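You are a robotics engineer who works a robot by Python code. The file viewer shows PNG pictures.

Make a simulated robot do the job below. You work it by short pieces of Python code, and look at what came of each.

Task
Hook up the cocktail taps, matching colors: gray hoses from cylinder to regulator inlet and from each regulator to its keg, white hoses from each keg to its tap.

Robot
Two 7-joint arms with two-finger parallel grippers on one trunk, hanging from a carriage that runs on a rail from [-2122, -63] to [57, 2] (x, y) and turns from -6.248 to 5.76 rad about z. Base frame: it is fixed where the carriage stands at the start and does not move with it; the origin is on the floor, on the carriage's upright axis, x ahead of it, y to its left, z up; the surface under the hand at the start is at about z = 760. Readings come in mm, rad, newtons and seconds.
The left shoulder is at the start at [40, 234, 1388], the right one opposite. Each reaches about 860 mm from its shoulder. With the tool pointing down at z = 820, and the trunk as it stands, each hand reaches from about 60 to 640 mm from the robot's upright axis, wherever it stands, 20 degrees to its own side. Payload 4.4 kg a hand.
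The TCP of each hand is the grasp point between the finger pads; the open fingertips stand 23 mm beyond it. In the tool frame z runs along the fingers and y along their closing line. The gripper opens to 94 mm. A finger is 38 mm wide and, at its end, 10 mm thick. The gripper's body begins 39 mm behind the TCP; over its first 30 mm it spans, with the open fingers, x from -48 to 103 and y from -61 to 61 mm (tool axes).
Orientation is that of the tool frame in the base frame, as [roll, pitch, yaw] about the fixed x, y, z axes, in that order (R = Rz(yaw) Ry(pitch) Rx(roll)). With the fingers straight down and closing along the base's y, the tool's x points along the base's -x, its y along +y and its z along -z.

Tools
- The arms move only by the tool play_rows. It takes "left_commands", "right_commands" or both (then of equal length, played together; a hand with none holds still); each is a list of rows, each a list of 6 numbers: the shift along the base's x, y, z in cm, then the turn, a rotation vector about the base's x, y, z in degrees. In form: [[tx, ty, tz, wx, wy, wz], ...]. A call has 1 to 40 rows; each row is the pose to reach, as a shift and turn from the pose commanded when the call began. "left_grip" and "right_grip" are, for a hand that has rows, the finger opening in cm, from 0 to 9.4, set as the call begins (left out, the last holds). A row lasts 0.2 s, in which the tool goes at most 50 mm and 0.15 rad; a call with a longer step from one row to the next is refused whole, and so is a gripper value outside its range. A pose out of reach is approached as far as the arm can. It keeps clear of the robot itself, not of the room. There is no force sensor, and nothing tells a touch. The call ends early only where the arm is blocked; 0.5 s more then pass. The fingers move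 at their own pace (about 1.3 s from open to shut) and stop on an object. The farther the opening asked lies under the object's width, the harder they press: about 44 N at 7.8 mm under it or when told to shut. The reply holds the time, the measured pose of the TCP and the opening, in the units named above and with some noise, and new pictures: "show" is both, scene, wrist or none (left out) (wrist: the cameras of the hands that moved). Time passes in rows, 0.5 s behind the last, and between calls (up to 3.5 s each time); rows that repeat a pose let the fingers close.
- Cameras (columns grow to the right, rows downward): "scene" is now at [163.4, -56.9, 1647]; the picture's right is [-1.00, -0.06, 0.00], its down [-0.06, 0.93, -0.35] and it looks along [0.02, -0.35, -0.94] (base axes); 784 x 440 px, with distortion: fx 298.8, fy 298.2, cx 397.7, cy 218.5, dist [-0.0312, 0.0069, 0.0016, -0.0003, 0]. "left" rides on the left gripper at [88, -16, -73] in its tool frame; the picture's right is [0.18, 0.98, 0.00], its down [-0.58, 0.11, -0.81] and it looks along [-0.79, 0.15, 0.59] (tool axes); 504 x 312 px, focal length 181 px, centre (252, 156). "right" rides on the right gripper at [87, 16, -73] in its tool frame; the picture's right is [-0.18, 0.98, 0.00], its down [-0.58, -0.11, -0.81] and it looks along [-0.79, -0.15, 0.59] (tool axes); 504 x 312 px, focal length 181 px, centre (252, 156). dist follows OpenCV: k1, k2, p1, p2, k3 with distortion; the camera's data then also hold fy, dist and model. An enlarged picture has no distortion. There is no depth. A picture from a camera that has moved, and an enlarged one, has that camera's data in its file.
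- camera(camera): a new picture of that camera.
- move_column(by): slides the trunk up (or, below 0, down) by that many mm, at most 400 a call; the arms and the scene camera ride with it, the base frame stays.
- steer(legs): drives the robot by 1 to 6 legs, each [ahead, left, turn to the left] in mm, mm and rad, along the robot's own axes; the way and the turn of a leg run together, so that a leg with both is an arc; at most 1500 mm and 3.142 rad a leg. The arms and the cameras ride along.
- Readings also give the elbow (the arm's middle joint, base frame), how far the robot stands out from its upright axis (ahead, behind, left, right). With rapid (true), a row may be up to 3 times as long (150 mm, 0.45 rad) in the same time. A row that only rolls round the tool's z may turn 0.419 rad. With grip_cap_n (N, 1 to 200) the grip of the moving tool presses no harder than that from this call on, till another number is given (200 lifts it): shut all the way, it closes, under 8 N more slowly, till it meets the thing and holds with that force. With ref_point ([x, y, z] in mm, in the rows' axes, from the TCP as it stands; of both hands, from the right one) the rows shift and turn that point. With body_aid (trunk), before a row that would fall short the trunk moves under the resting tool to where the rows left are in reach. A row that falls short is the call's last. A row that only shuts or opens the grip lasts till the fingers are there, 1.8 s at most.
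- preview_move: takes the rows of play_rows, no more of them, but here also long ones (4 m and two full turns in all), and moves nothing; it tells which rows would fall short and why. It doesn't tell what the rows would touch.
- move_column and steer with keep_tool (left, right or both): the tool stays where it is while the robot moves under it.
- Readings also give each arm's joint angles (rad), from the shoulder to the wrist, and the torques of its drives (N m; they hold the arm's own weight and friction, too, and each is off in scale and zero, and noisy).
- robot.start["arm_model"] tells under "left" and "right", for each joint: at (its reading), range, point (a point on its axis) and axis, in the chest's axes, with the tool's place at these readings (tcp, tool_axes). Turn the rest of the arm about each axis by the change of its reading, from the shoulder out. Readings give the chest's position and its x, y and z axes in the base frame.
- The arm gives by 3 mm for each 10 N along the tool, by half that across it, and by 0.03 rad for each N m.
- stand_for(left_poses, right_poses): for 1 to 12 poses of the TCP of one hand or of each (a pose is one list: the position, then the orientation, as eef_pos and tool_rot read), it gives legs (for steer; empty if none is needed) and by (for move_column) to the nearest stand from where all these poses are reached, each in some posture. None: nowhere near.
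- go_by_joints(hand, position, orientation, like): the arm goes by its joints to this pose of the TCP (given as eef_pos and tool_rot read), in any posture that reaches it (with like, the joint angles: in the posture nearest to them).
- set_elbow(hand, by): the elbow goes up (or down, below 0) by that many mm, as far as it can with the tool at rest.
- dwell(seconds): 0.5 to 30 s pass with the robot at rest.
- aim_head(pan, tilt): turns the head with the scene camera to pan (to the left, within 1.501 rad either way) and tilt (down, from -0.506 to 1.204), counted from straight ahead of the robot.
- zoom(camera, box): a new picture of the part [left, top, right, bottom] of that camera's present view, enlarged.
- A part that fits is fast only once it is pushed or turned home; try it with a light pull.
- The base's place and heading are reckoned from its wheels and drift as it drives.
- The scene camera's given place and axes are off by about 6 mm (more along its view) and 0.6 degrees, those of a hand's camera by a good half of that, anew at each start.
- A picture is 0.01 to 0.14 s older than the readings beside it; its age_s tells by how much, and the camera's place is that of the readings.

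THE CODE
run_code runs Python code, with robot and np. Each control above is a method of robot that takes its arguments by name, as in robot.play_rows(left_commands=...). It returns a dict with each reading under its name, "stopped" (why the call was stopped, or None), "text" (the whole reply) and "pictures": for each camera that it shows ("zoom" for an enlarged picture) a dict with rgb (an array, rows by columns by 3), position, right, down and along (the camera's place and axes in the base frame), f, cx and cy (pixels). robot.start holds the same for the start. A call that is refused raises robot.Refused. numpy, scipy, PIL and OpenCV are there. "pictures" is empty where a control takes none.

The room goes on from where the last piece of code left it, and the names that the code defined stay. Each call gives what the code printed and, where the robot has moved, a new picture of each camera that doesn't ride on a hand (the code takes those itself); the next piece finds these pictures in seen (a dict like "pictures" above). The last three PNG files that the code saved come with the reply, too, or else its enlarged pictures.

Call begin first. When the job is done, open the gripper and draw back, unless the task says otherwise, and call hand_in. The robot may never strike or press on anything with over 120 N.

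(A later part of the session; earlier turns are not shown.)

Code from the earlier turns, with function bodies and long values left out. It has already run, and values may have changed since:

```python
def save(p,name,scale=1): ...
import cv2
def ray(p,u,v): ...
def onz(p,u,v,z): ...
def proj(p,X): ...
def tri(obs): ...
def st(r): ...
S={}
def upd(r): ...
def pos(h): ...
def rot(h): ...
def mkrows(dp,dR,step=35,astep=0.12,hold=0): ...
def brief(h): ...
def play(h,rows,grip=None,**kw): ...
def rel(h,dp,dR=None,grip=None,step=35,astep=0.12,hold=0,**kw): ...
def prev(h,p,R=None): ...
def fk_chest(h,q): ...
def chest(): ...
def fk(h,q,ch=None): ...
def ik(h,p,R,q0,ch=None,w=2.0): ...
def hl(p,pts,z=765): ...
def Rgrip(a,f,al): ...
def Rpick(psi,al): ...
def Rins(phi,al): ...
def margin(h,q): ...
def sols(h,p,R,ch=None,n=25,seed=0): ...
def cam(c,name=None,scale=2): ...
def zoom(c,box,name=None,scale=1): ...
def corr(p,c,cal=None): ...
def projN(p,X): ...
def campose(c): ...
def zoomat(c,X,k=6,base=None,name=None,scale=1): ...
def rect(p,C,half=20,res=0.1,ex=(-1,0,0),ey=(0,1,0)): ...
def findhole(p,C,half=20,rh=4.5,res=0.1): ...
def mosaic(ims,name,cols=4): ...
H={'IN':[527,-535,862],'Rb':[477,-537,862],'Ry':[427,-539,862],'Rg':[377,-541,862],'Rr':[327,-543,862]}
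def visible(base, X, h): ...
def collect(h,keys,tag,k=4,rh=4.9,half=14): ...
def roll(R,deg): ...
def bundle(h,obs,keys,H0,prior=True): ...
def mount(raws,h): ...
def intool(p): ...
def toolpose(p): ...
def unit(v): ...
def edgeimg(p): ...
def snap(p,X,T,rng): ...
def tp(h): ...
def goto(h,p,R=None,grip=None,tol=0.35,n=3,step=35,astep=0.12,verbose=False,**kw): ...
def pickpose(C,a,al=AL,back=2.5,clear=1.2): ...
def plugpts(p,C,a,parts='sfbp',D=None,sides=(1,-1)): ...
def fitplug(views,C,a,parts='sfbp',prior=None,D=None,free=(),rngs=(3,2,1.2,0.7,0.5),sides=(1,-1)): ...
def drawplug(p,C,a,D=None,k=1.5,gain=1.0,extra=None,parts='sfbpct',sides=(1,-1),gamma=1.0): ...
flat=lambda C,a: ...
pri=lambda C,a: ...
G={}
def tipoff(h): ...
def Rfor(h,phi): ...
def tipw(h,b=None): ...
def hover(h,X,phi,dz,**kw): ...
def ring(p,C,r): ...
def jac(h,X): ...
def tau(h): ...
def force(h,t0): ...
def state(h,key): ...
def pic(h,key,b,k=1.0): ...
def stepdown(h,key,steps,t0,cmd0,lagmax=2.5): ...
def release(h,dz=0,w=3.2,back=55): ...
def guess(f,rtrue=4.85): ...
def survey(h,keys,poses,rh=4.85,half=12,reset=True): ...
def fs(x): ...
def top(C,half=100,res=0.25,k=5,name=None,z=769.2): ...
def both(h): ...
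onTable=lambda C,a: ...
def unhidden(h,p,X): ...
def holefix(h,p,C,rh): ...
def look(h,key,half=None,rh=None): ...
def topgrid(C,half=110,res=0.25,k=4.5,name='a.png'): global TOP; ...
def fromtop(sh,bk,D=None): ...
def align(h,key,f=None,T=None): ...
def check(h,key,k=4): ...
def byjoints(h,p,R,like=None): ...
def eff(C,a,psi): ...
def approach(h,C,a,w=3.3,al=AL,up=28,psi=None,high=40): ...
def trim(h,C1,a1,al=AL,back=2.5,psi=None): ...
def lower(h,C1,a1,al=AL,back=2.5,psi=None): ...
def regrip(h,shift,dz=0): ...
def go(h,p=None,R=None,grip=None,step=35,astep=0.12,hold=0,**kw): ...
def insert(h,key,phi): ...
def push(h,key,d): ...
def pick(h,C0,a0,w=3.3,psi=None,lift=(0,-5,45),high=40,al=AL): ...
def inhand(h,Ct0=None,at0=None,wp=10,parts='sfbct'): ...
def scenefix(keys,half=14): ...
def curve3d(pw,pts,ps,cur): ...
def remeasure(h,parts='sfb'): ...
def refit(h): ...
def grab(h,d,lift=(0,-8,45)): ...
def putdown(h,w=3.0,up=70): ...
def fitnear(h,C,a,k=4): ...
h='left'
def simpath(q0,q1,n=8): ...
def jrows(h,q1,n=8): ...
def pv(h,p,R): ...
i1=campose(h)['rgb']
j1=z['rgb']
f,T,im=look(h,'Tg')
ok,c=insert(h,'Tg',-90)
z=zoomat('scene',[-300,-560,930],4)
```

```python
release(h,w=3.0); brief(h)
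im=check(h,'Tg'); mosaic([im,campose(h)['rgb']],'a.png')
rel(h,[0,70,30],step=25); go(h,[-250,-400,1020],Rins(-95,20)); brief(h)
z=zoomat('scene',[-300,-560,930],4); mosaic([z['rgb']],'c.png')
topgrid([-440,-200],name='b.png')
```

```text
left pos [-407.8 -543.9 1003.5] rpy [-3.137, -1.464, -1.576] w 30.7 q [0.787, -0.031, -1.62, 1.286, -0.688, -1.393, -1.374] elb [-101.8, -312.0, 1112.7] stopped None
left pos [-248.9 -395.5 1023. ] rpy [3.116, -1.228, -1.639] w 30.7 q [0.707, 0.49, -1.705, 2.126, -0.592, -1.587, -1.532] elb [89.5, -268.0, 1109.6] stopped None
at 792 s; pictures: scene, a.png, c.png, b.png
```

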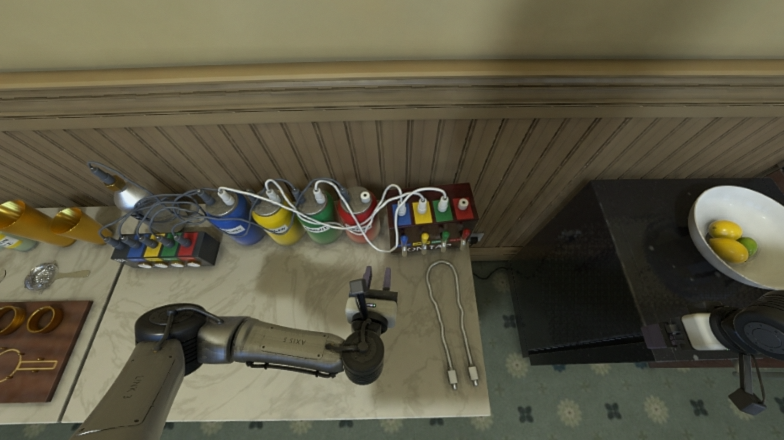

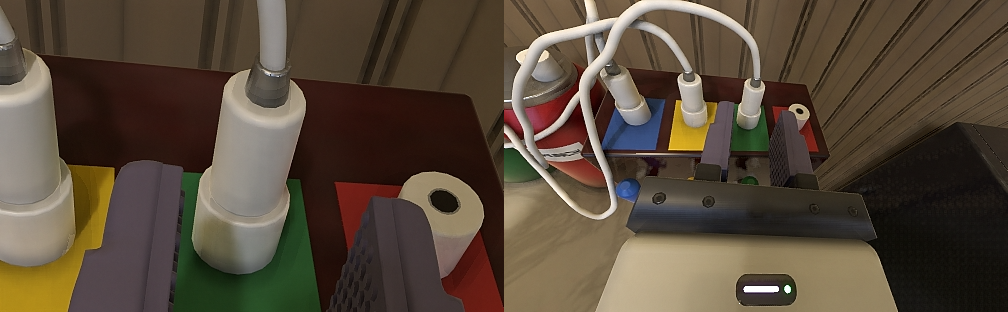

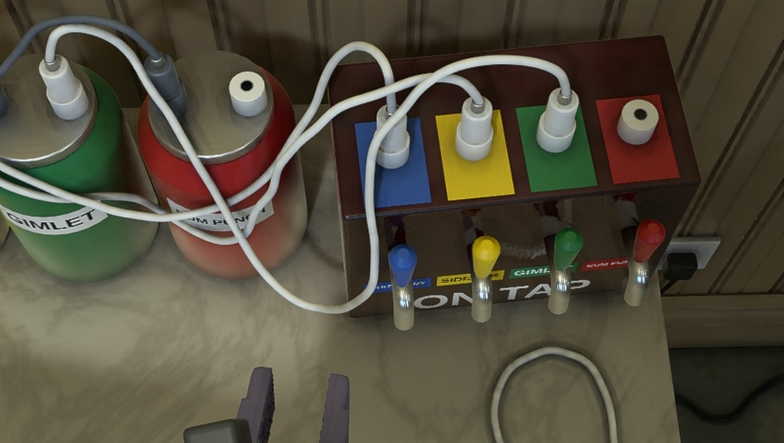

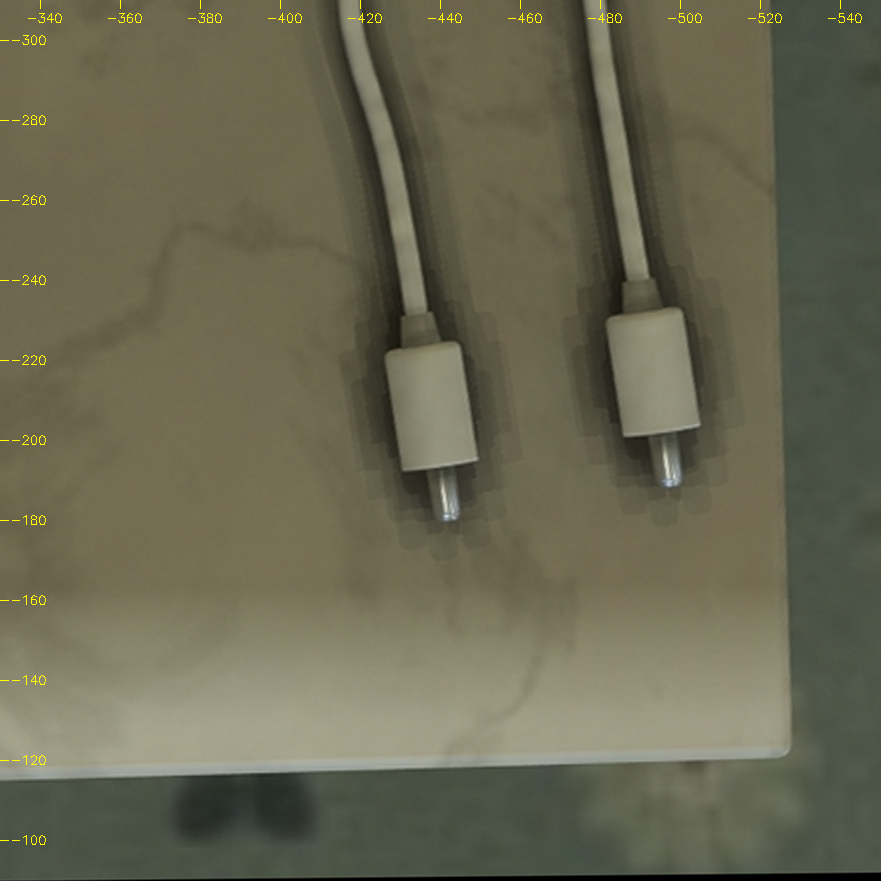

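```python
C0,a0=fromtop((440,466),(417,314))
psi=np.degrees(np.arctan2(a0[1],a0[0])); print(psi)
upd(robot.steer(legs=[[0,-80,0]])); print(S['robot x, y, heading'])
go(h,[-380,-290,980],Rins(-92,65)); brief(h)
go(h,[C0[0]-20*a0[0],C0[1]-20*a0[1],900],Rpick(psi,6),grip=3.1); brief(h)
pick(h,C0,a0,w=3.1,lift=(10,-5,45)); print(G)
```

```text
top [-440.  -193.5  769.2] -> [-439.9  -193.63  769.2 ] [-0.16  0.99 -0.  ] 0.08
98.94523540531534
[-373.5, -11.2, -1.566]
left pos [-380.4 -289.9  978.8] rpy [3.141, -0.438, -1.611] w 30.7 q [0.527, 0.302, -1.503, 2.173, 0.117, -1.855, -1.648] elb [-57.9, -235.8, 1057.6] stopped None
left pos [-435.2 -213.3  901. ] rpy [-3.141, 0.106, -1.411] w 30.7 q [0.309, 0.145, -1.354, 1.881, 0.45, -1.792, -1.545] elb [-116.4, -169.4, 1017.2] stopped None
seen [-438.39 -194.99  770.35] [-0.16  0.99 -0.  ] 0.031 guess off [ 1.51 -1.36  1.15]
low [-438.91 -196.45  769.17] [-0.15  0.99 -0.  ] 0.02 in tool [-21.37   1.03  17.16] z 784.5
  trim [-0.26 -0.83  1.  ]
w 17.2
in hand [-23.24   0.6   18.78] [-1.   0.   0.1] pitch 5.5 fit 0.036
in hand [-23.25   0.62  18.84] [-0.99  0.    0.1 ] pitch 6.0 fit 0.028
{'left': (array([-23.25,   0.62,  18.82]), array([-0.99,  0.  ,  0.1 ]))}
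at 803 s; pictures: scene, a.png
```

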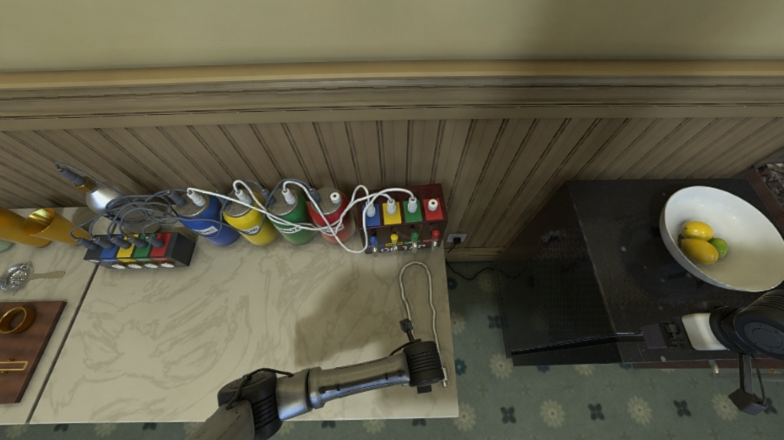

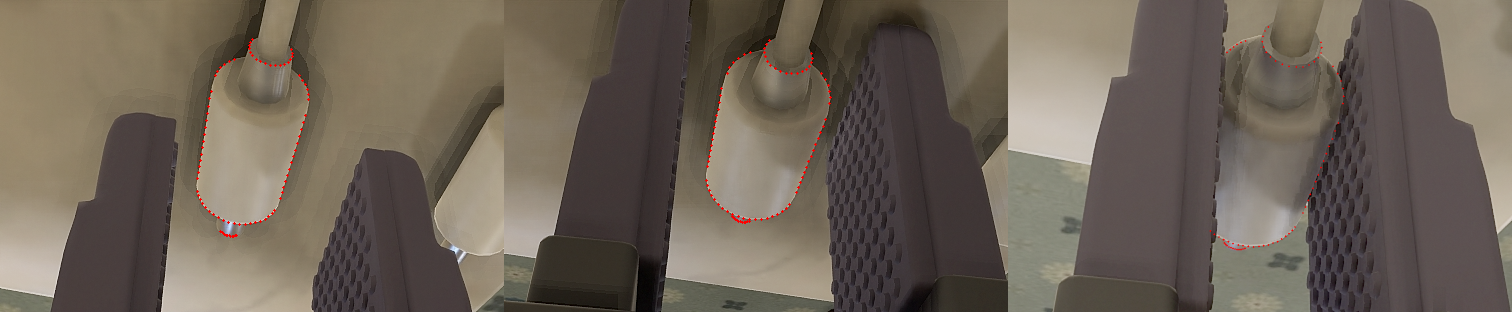

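```python
go(h,[-260,-260,860],None,step=22); brief(h)
z=zoomat('scene',[-300,-330,780],2.4); i1=z['rgb']
go(h,[-120,-330,900],Rins(-88,80),step=22); brief(h)
z=zoomat('scene',[-300,-330,780],2.4); mosaic([i1,z['rgb']],'a.png',2)
```

```text
left pos [-259.9 -261.   862.8] rpy [-3.141, 0.102, -1.417] w 17.2 q [0.323, 0.593, -1.26, 1.995, 0.585, -1.539, -1.745] elb [44.7, -159.8, 1066.2] stopped None
left pos [-122.1 -330.8  898.8] rpy [-3.141, -0.173, -1.535] w 17.2 q [0.387, 0.951, -1.21, 2.094, 0.525, -1.278, -1.95] elb [148.5, -148.9, 1154.8] stopped None
at 808 s; pictures: scene, a.png
```

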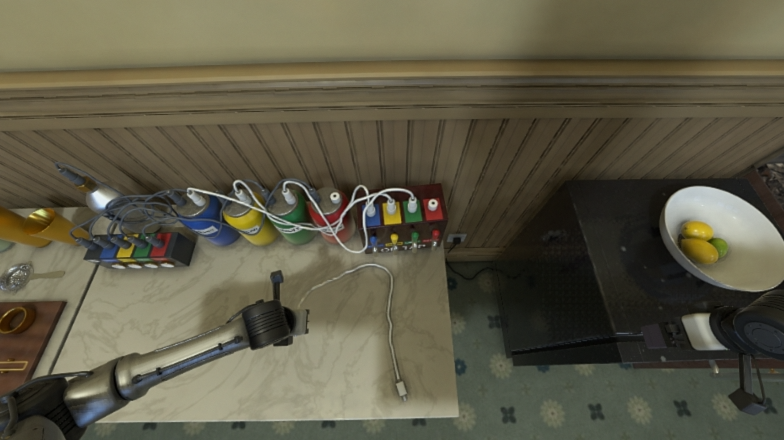

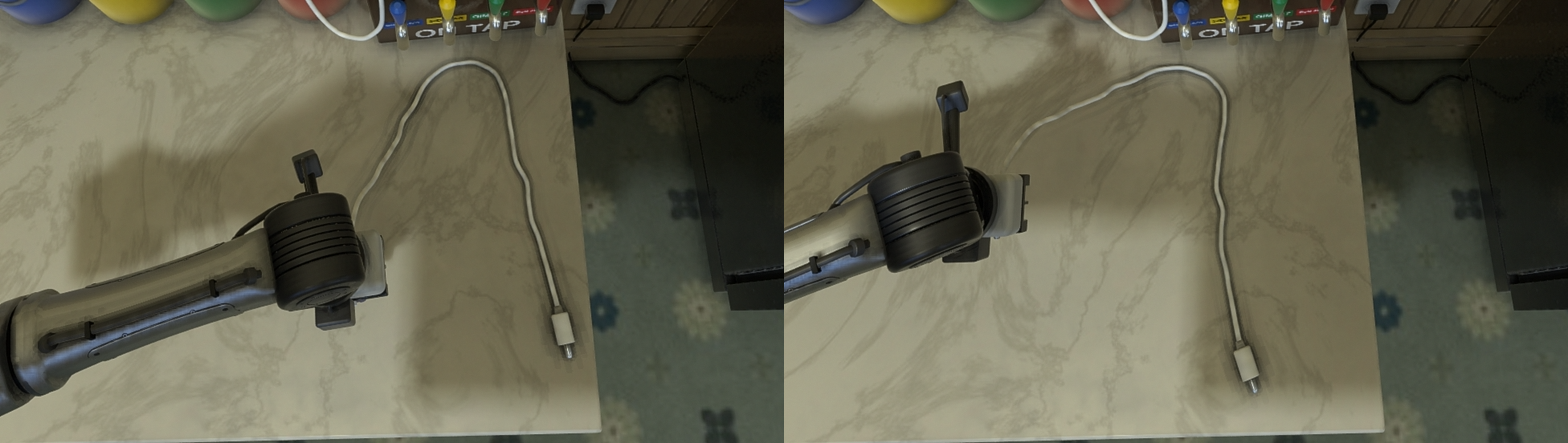

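```python
go(h,[-100,-370,990],Rins(-88,50),step=22); brief(h)
z=zoomat('scene',[-300,-330,780],2.4); i1=z['rgb']
hover(h,H['Wr']+np.array([60,170,0]),-92,45,step=22); brief(h)
z=zoomat('scene',[-300,-380,780],2.4); mosaic([i1,z['rgb']],'a.png',2)
A=inhand(h,G[h][0],None,wp=30,parts='sfb')
mosaic([cv2.resize(A[2],(756,468)),cv2.resize(campose(h)['rgb'],(756,468))],'b.png',2)
```

```text
left pos [ -96.7 -369.9  989.1] rpy [3.141, -0.695, -1.535] w 17.2 q [0.304, 1.096, -1.112, 2.314, 0.019, -1.196, -1.761] elb [182.3, -115.4, 1192.0] stopped None
left pos [-144.1 -456.6 1054.6] rpy [3.099, -1.471, -1.565] w 17.2 q [0.257, 0.895, -1.045, 2.149, -0.874, -1.031, -1.497] elb [135.1, -127.1, 1129.6] stopped None
in hand [-22.69   0.54  18.62] [-0.99  0.    0.1 ] pitch 5.9 fit 0.032
at 813 s; pictures: scene, a.png, b.png
```

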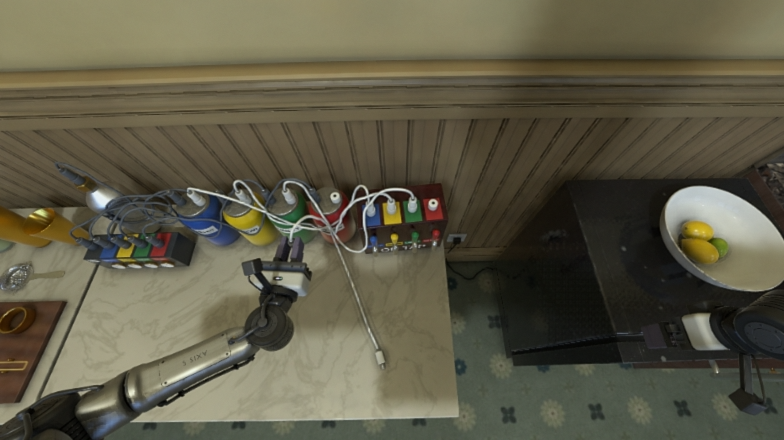

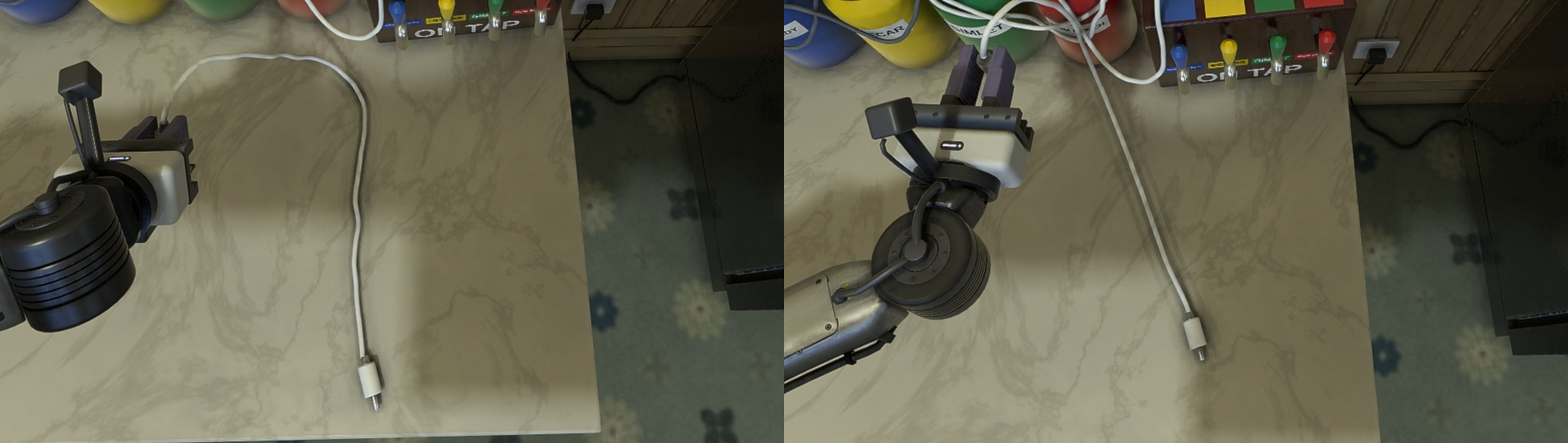

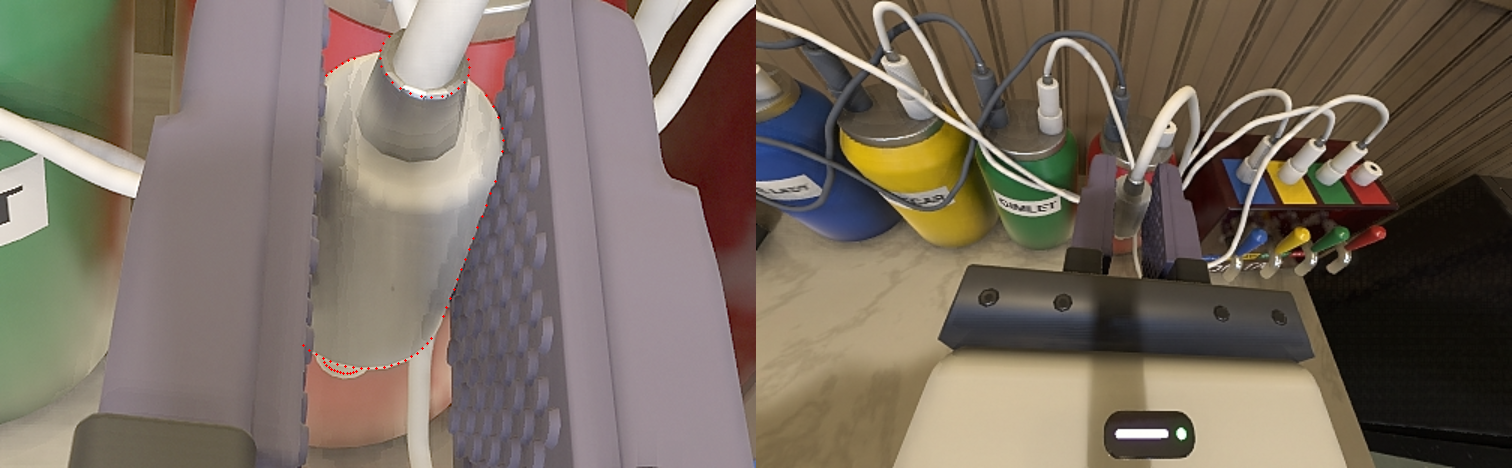

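```python
G[h]=(np.array([-22.8,0.58,18.75]),G[h][1])
hover(h,H['Wr']+np.array([10,110,0]),-110,40,step=20)
hover(h,H['Wr']+np.array([5,60,0]),-112,32,step=15,hold=1); brief(h)
i1=campose(h)['rgb']; j1=zoomat('scene',[-230,-590,950],4)['rgb']
hover(h,H['Wr']+np.array([3,25,0]),-112,26,step=12,hold=1); brief(h)
i2=campose(h)['rgb']
mosaic([cv2.resize(i1,(756,468)),cv2.resize(i2,(756,468))],'a.png',2)
z=zoomat('scene',[-230,-590,950],4); mosaic([j1,z['rgb']],'b.png',2)
```

```text
left pos [-190.4 -568.9 1039.7] rpy [3.122, -1.473, -1.932] w 17.2 q [0.503, 0.763, -1.068, 1.789, -0.843, -0.501, -1.424] elb [101.9, -202.6, 1128.4] stopped None
left pos [-195.8 -605.2 1033.1] rpy [3.097, -1.464, -1.909] w 17.2 q [0.555, 0.696, -1.065, 1.662, -0.841, -0.435, -1.41] elb [80.8, -221.4, 1122.9] stopped None
at 817 s; pictures: scene, a.png, b.png
```

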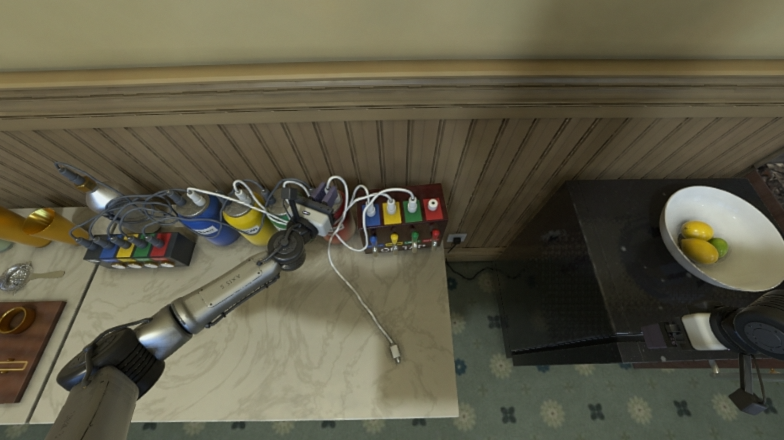

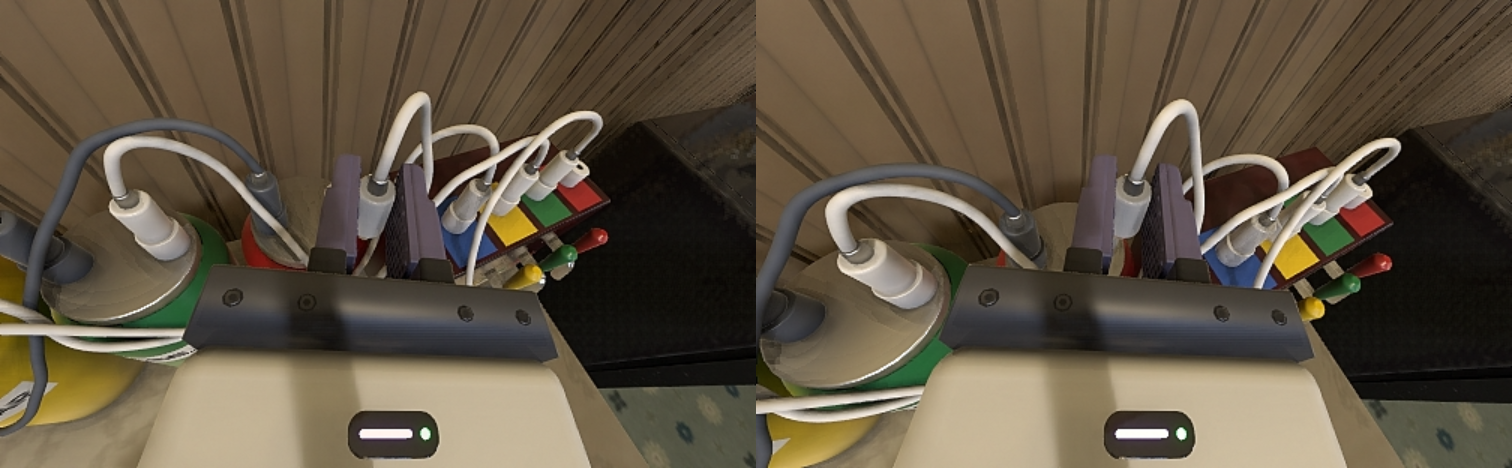

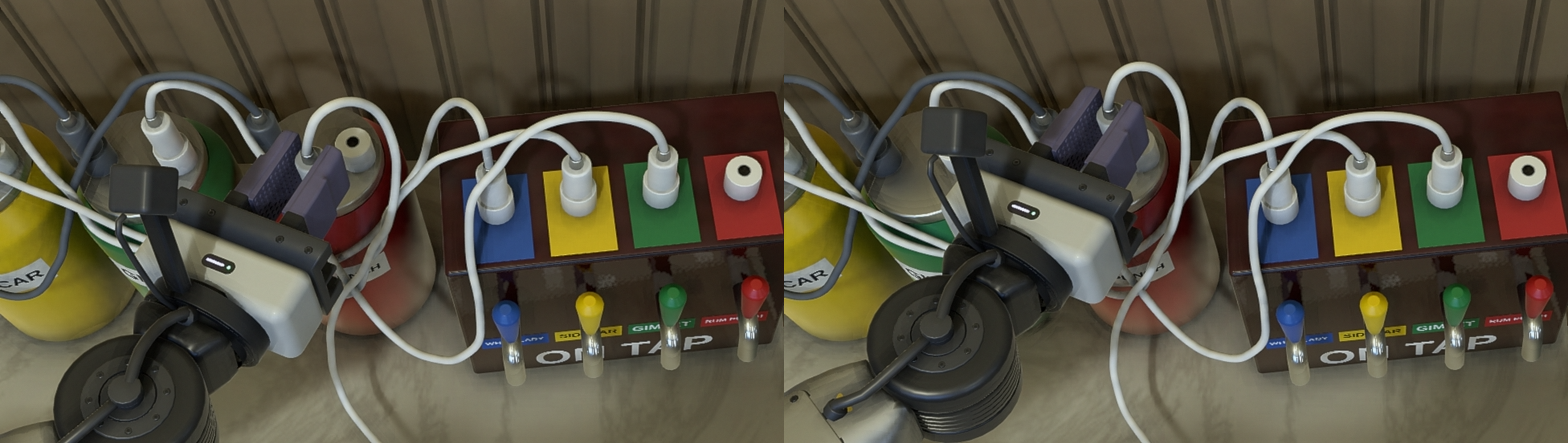

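```python
H['Wr']=np.array([-203.8,-642.2,969.2])
hover(h,H['Wr'],-106,20,step=10,hold=1); brief(h)
f,T,im=look(h,'Wr'); mosaic([im,campose(h)['rgb']],'a.png')
```

```text
left pos [-199.6 -624.3 1027.2] rpy [-3.089, -1.466, -1.902] w 17.2 q [0.579, 0.63, -1.068, 1.595, -0.813, -0.529, -1.452] elb [59.5, -234.2, 1116.6] stopped None
hole [-201.05 -641.17  970.04] n 39 score 0.6 fit 0.039 d [  1.43  -0.72 -20.22] axis [   0.5   -0.  -100. ]
at 820 s; pictures: scene, a.png
```

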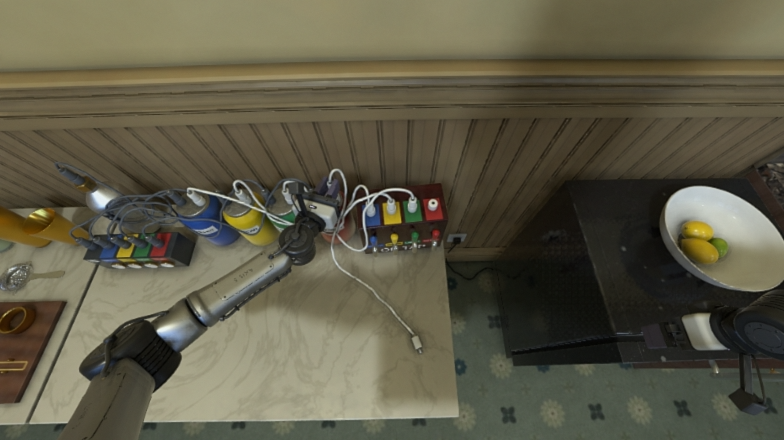

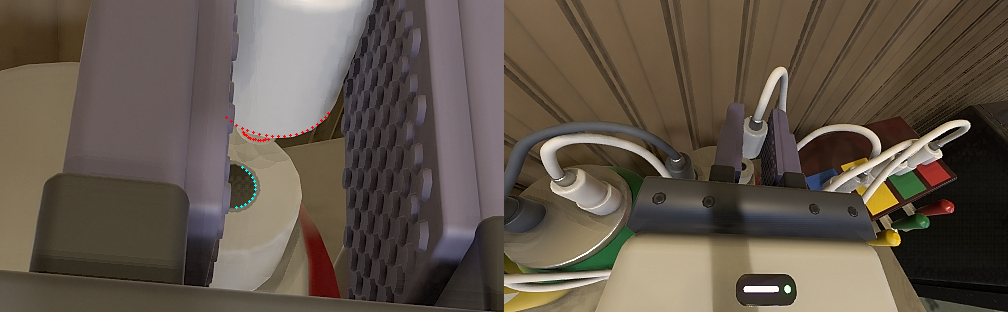

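```python
H['Wr']=np.array([-201.5,-641.5,969.3])
refit(h)
d,ims=align(h,'Wr',f,T); mosaic(ims,'a.png',3); print(d)
z=zoomat('scene',[-350,-420,780],2.6); mosaic([z['rgb']],'b.png')
```

```text
refit: tip moved [-0.19  0.07 -0.27] fit 0.038
hole [-202.26 -641.38  969.79] n 32 score 0.6 fit 0.038 d [  0.24  -1.47 -13.2 ] axis [   0.     0.4 -100. ]
hole [-202.48 -641.6   969.3 ] n 37 score 0.6 fit 0.012 d [-0.83  0.48 -4.01] axis [  -0.1    0.4 -100. ]
hole [-201.77 -641.21  970.15] n 33 score 0.6 fit 0.033 d [-0.04  0.36 -3.57] axis [   0.     0.3 -100. ]
[-0.04  0.36 -3.57]
at 823 s; pictures: scene, a.png, b.png
```

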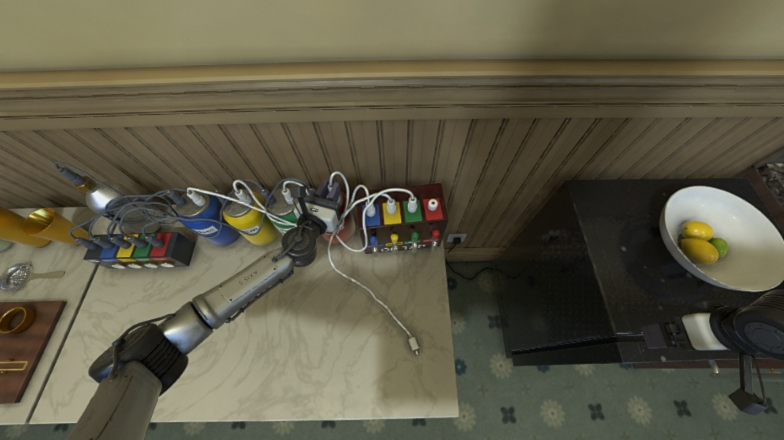

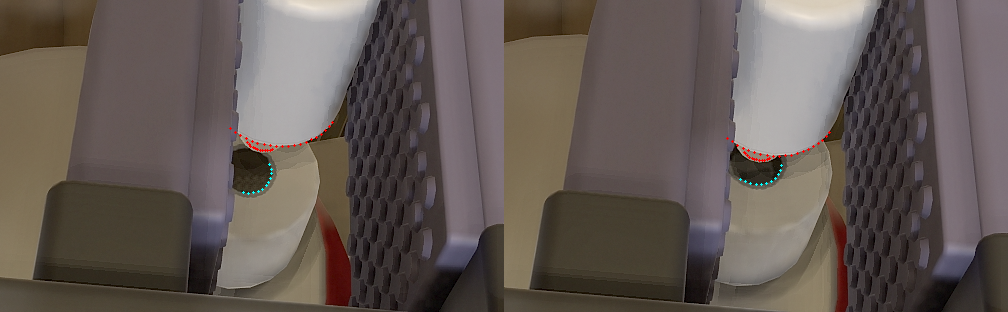

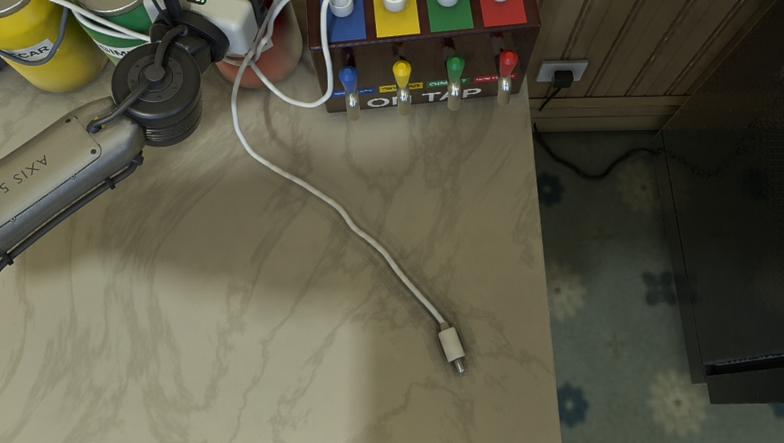

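```python
ok,c,ims=push(h,'Wr',d); mosaic(ims,'a.png',3); print(ok,c)
```

```text
cmd -5.0 tip-hole [-0.85  0.37 -4.08] lag 0.9 F [ 0.47  1.61 -2.  ]
  cmd -11.0 tip-hole [-1.97  0.55 -9.57] lag 1.4 F [-0.08  1.2  -7.46]
  cmd -19.5 tip-hole [ -1.02   0.42 -13.73] lag 5.8 F [  0.13  -4.   -14.72]
  cmd -22.5 tip-hole [ -1.97   0.13 -13.44] lag 9.1 F [  0.95  -3.75 -20.87]
  cmd -11.8 tip-hole [ -1.76   0.5  -13.17] lag -1.4 F [0.33 2.33 3.3 ]
  cmd -19.8 tip-hole [ -2.18   0.22 -13.77] lag 6.0 F [  0.98  -2.82 -13.52]
  cmd -14.0 tip-hole [ -1.27  -0.08 -13.53] lag 0.5 F [-0.33  0.89 -0.64]
seat -13.6 holds
True -13.985149326189934
at 830 s; pictures: scene, a.png
```

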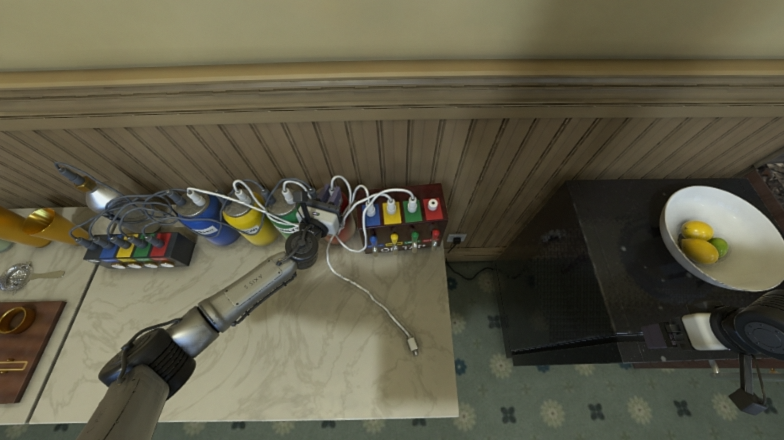

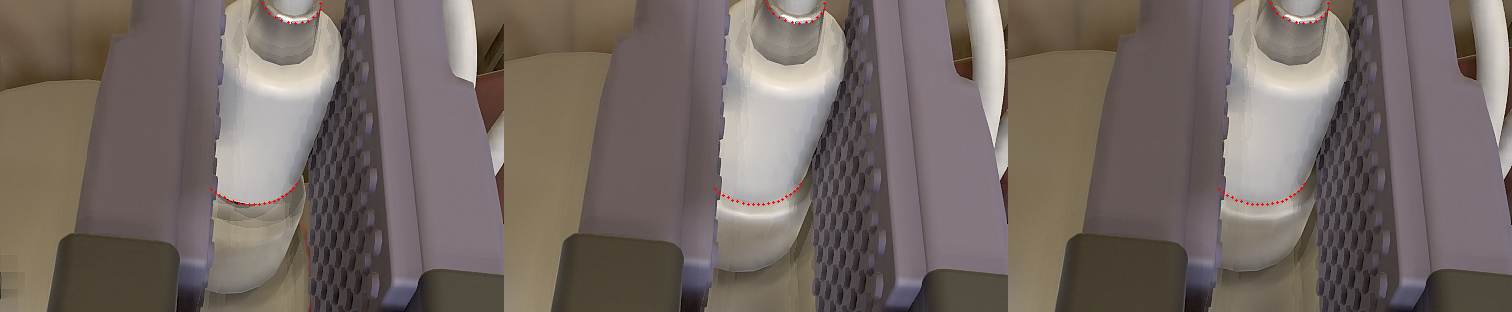

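```python
release(h,w=3.0); brief(h)
im=check(h,'Wr'); mosaic([im,campose(h)['rgb']],'a.png')
rel(h,[20,80,35],step=20); go(h,[-170,-380,1020],Rins(-90,40)); brief(h)
topgrid([-410,-290],name='b.png')
```

```text
left pos [-183.2 -571.9 1002.8] rpy [-3.108, -1.47, -1.887] w 30.2 q [0.443, 0.696, -1.04, 1.691, -0.96, -0.559, -1.358] elb [79.9, -188.6, 1105.9] stopped None
left pos [-171.1 -382.4 1020.3] rpy [3.141, -0.871, -1.574] w 30.2 q [0.326, 0.897, -1.141, 2.365, -0.195, -1.361, -1.808] elb [135.1, -139.1, 1135.3] stopped None
at 836 s; pictures: scene, a.png, b.png
```

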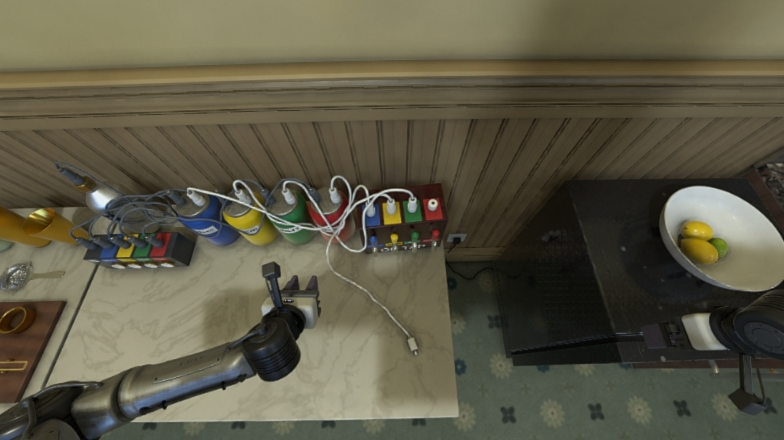

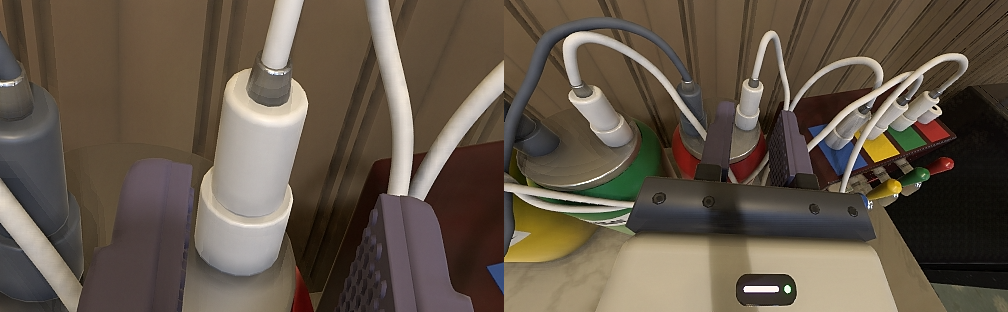

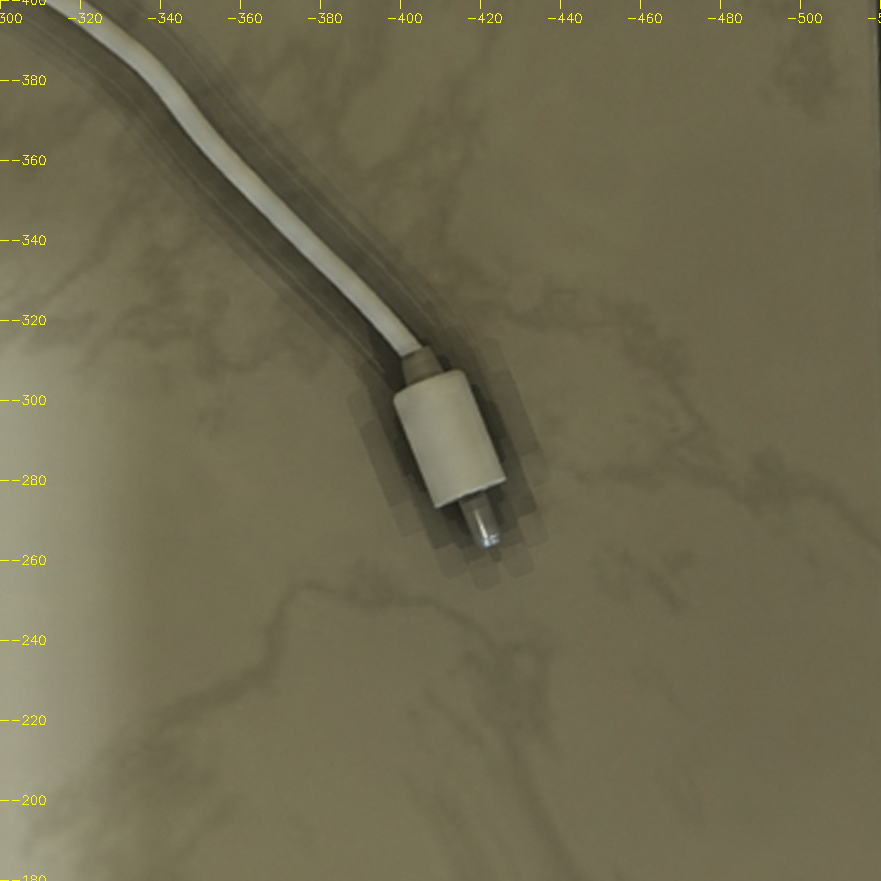

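```python
C0,a0=fromtop((471,493),(417,350))
psi=np.degrees(np.arctan2(a0[1],a0[0])); print(psi)
go(h,[-330,-320,980],Rins(-82,75)); brief(h)
go(h,[C0[0]-20*a0[0],C0[1]-20*a0[1],900],Rpick(psi,6),grip=3.1); brief(h)
pick(h,C0,a0,w=3.1,lift=(10,-10,45)); print(G)
```

```text
top [-417.75 -276.75  769.2 ] -> [-417.69 -276.09  769.2 ] [-0.37  0.93 -0.  ] 0.14
111.81058196743115
left pos [-330.  -319.7  980. ] rpy [-3.137, -0.265, -1.43] w 30.2 q [0.353, 0.349, -1.147, 2.173, 0.223, -1.915, -1.784] elb [-39.1, -183.7, 1039.3] stopped None
left pos [-408.3 -292.7  899.7] rpy [3.133, 0.11, -1.185] w 30.2 q [0.236, 0.129, -1.051, 1.806, 0.389, -1.806, -1.641] elb [-119.1, -151.6, 1013.4] stopped None
seen [-418.27 -276.92  769.95] [-0.37  0.93 -0.  ] 0.028 guess off [-0.58 -0.83  0.75]
low [-419.13 -277.68  769.49] [-0.37  0.93  0.01] 0.027 in tool [-23.46   0.66  19.13] z 786.6
  trim [-0.63  1.38 -0.26]
w 17.6
in hand [-21.94   0.51  19.52] [-1.  -0.   0.1] pitch 5.6 fit 0.04
in hand [-21.76   0.47  19.37] [-0.99  0.    0.1 ] pitch 6.0 fit 0.025
{'left': (array([-21.82,   0.48,  19.41]), array([-0.99,  0.  ,  0.1 ]))}
at 845 s; pictures: scene, a.png
```

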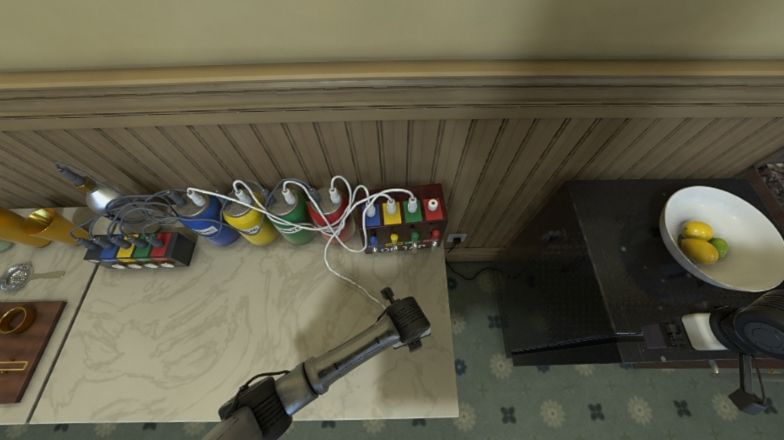

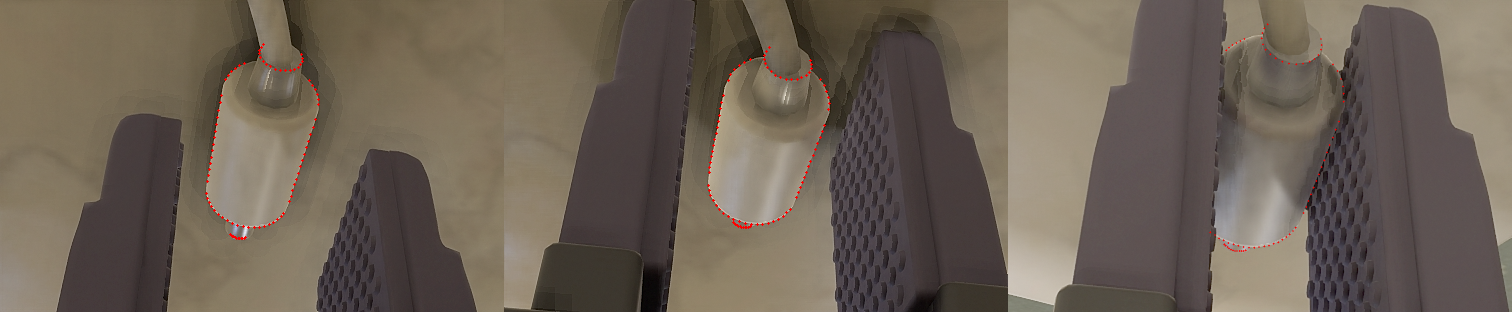

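```python
go(h,[-370,-310,950],None,step=22); brief(h)
go(h,[-320,-370,1040],Rins(-82,45),step=22); brief(h)
i1=campose(h)['rgb']
hover(h,[-320,-450,968.6],-88,85,step=22); brief(h)
A=inhand(h,G[h][0],None,wp=30,parts='sfb')
mosaic([cv2.resize(i1,(756,468)),cv2.resize(campose(h)['rgb'],(756,468))],'a.png',2)
z=zoomat('scene',[-300,-540,930],3.5); mosaic([z['rgb']],'b.png')
```

```text
left pos [-369.4 -309.6  949.9] rpy [-3.139, 0.104, -1.194] w 17.6 q [0.281, 0.204, -0.986, 1.967, 0.483, -1.943, -1.639] elb [-88.5, -167.0, 1022.5] stopped None
left pos [-320.7 -371.  1040. ] rpy [3.138, -0.791, -1.43] w 17.6 q [0.574, 0.408, -1.393, 2.251, -0.162, -1.899, -1.682] elb [-18.4, -247.6, 1075.6] stopped None
left pos [-320.4 -433.4 1091.5] rpy [-3.127, -1.468, -1.554] w 17.6 q [0.726, 0.468, -1.604, 2.14, -0.763, -1.686, -1.618] elb [2.9, -276.8, 1110.5] stopped None
in hand [-21.48   0.52  19.2 ] [-0.99  0.01  0.1 ] pitch 5.8 fit 0.061
at 851 s; pictures: scene, a.png, b.png
```

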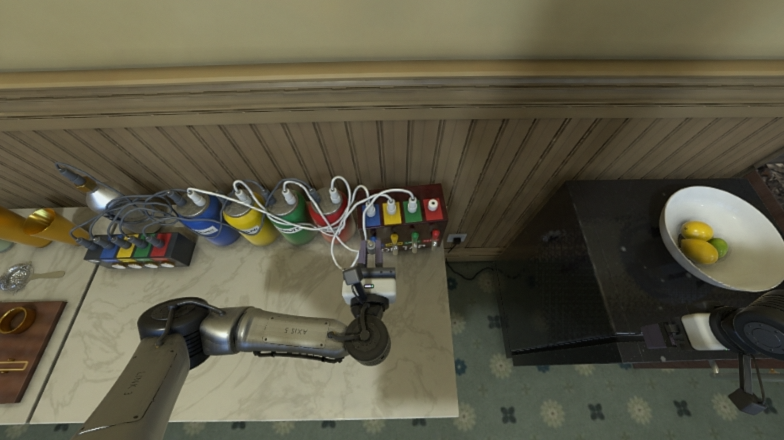

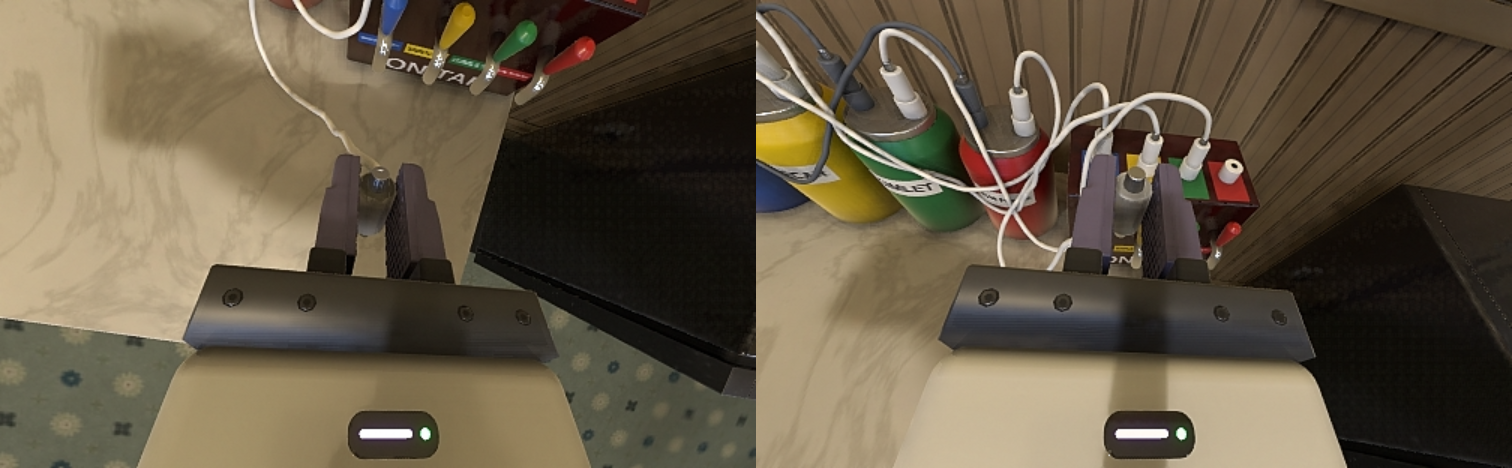

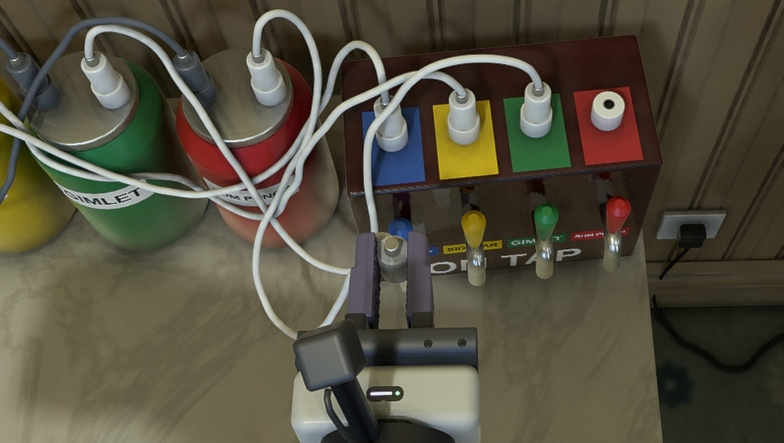

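```python
P=pos(h)
z=zoomat('scene',P+[10,-10,-20],6); b=campose(h); z1=zoomat(h,P+[5,-15,-10],2.5,b)
mosaic([z['rgb']],'a.png'); mosaic([cv2.resize(z1['rgb'],(1008,624))],'b.png')
print(pos('right'),S['right_tool_rot'],S['right_joint angles'])
mosaic([cv2.resize(campose('right')['rgb'],(1008,624))],'c.png')
```

```text
[-898.9 -285.5 1070.7] [3.141, 0.001, 1.584] [-0.005, 1.908, -0.785, 2.124, 1.463, -0.731, 0.461]
at 851 s; pictures: a.png, b.png, c.png
```

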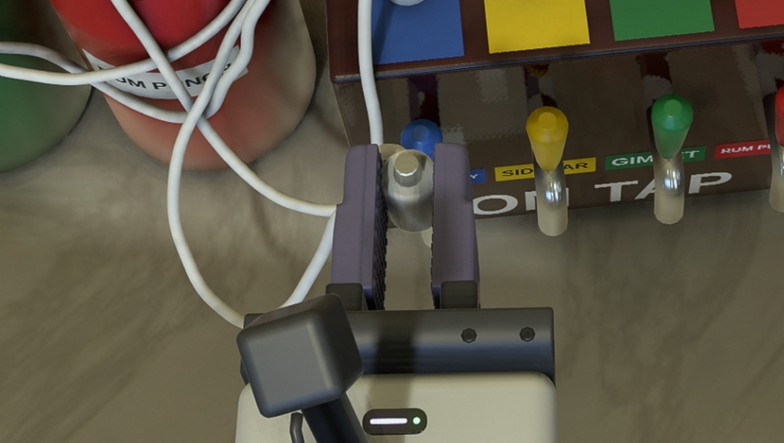

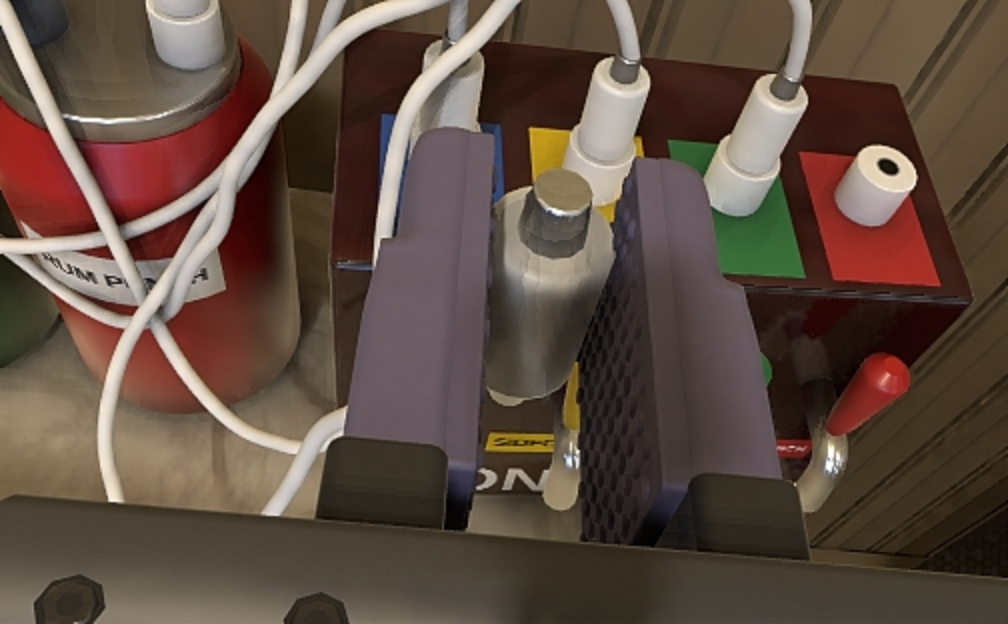

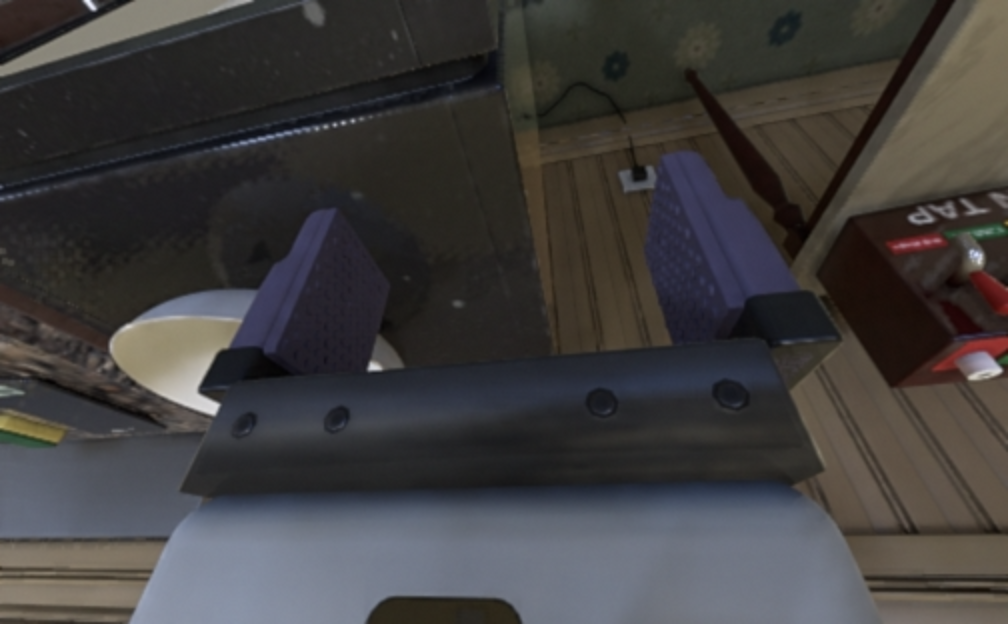

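```python
hover(h,[-275,-480,968.6],-92,125,step=20); brief(h)
hover(h,[-280,-590,968.6],-92,125,step=15,hold=1); brief(h)
j1=zoomat('scene',[-300,-580,960],3.5)['rgb']; i1=campose(h)['rgb']
hover(h,[-300,-655,968.6],-92,120,step=15,hold=1); brief(h)
j2=zoomat('scene',[-300,-580,960],3.5)['rgb']
mosaic([cv2.resize(i1,(756,468)),cv2.resize(campose(h)['rgb'],(756,468))],'a.png',2); mosaic([j1,j2],'b.png',2)
```

```text
left pos [-275.5 -461.  1131.1] rpy [-3.141, -1.46, -1.6] w 17.6 q [0.806, 0.627, -1.539, 2.246, -0.635, -1.557, -1.623] elb [54.2, -280.2, 1153.1] stopped None
left pos [-276.5 -571.9 1131.6] rpy [3.101, -1.477, -1.569] w 17.6 q [0.927, 0.578, -1.468, 1.948, -0.506, -1.302, -1.55] elb [40.8, -315.3, 1180.2] stopped None
left pos [-299.2 -639.7 1125.9] rpy [3.106, -1.467, -1.574] w 17.6 q [0.977, 0.459, -1.438, 1.698, -0.459, -1.169, -1.532] elb [-0.4, -340.7, 1184.4] stopped None
at 857 s; pictures: scene, a.png, b.png
```

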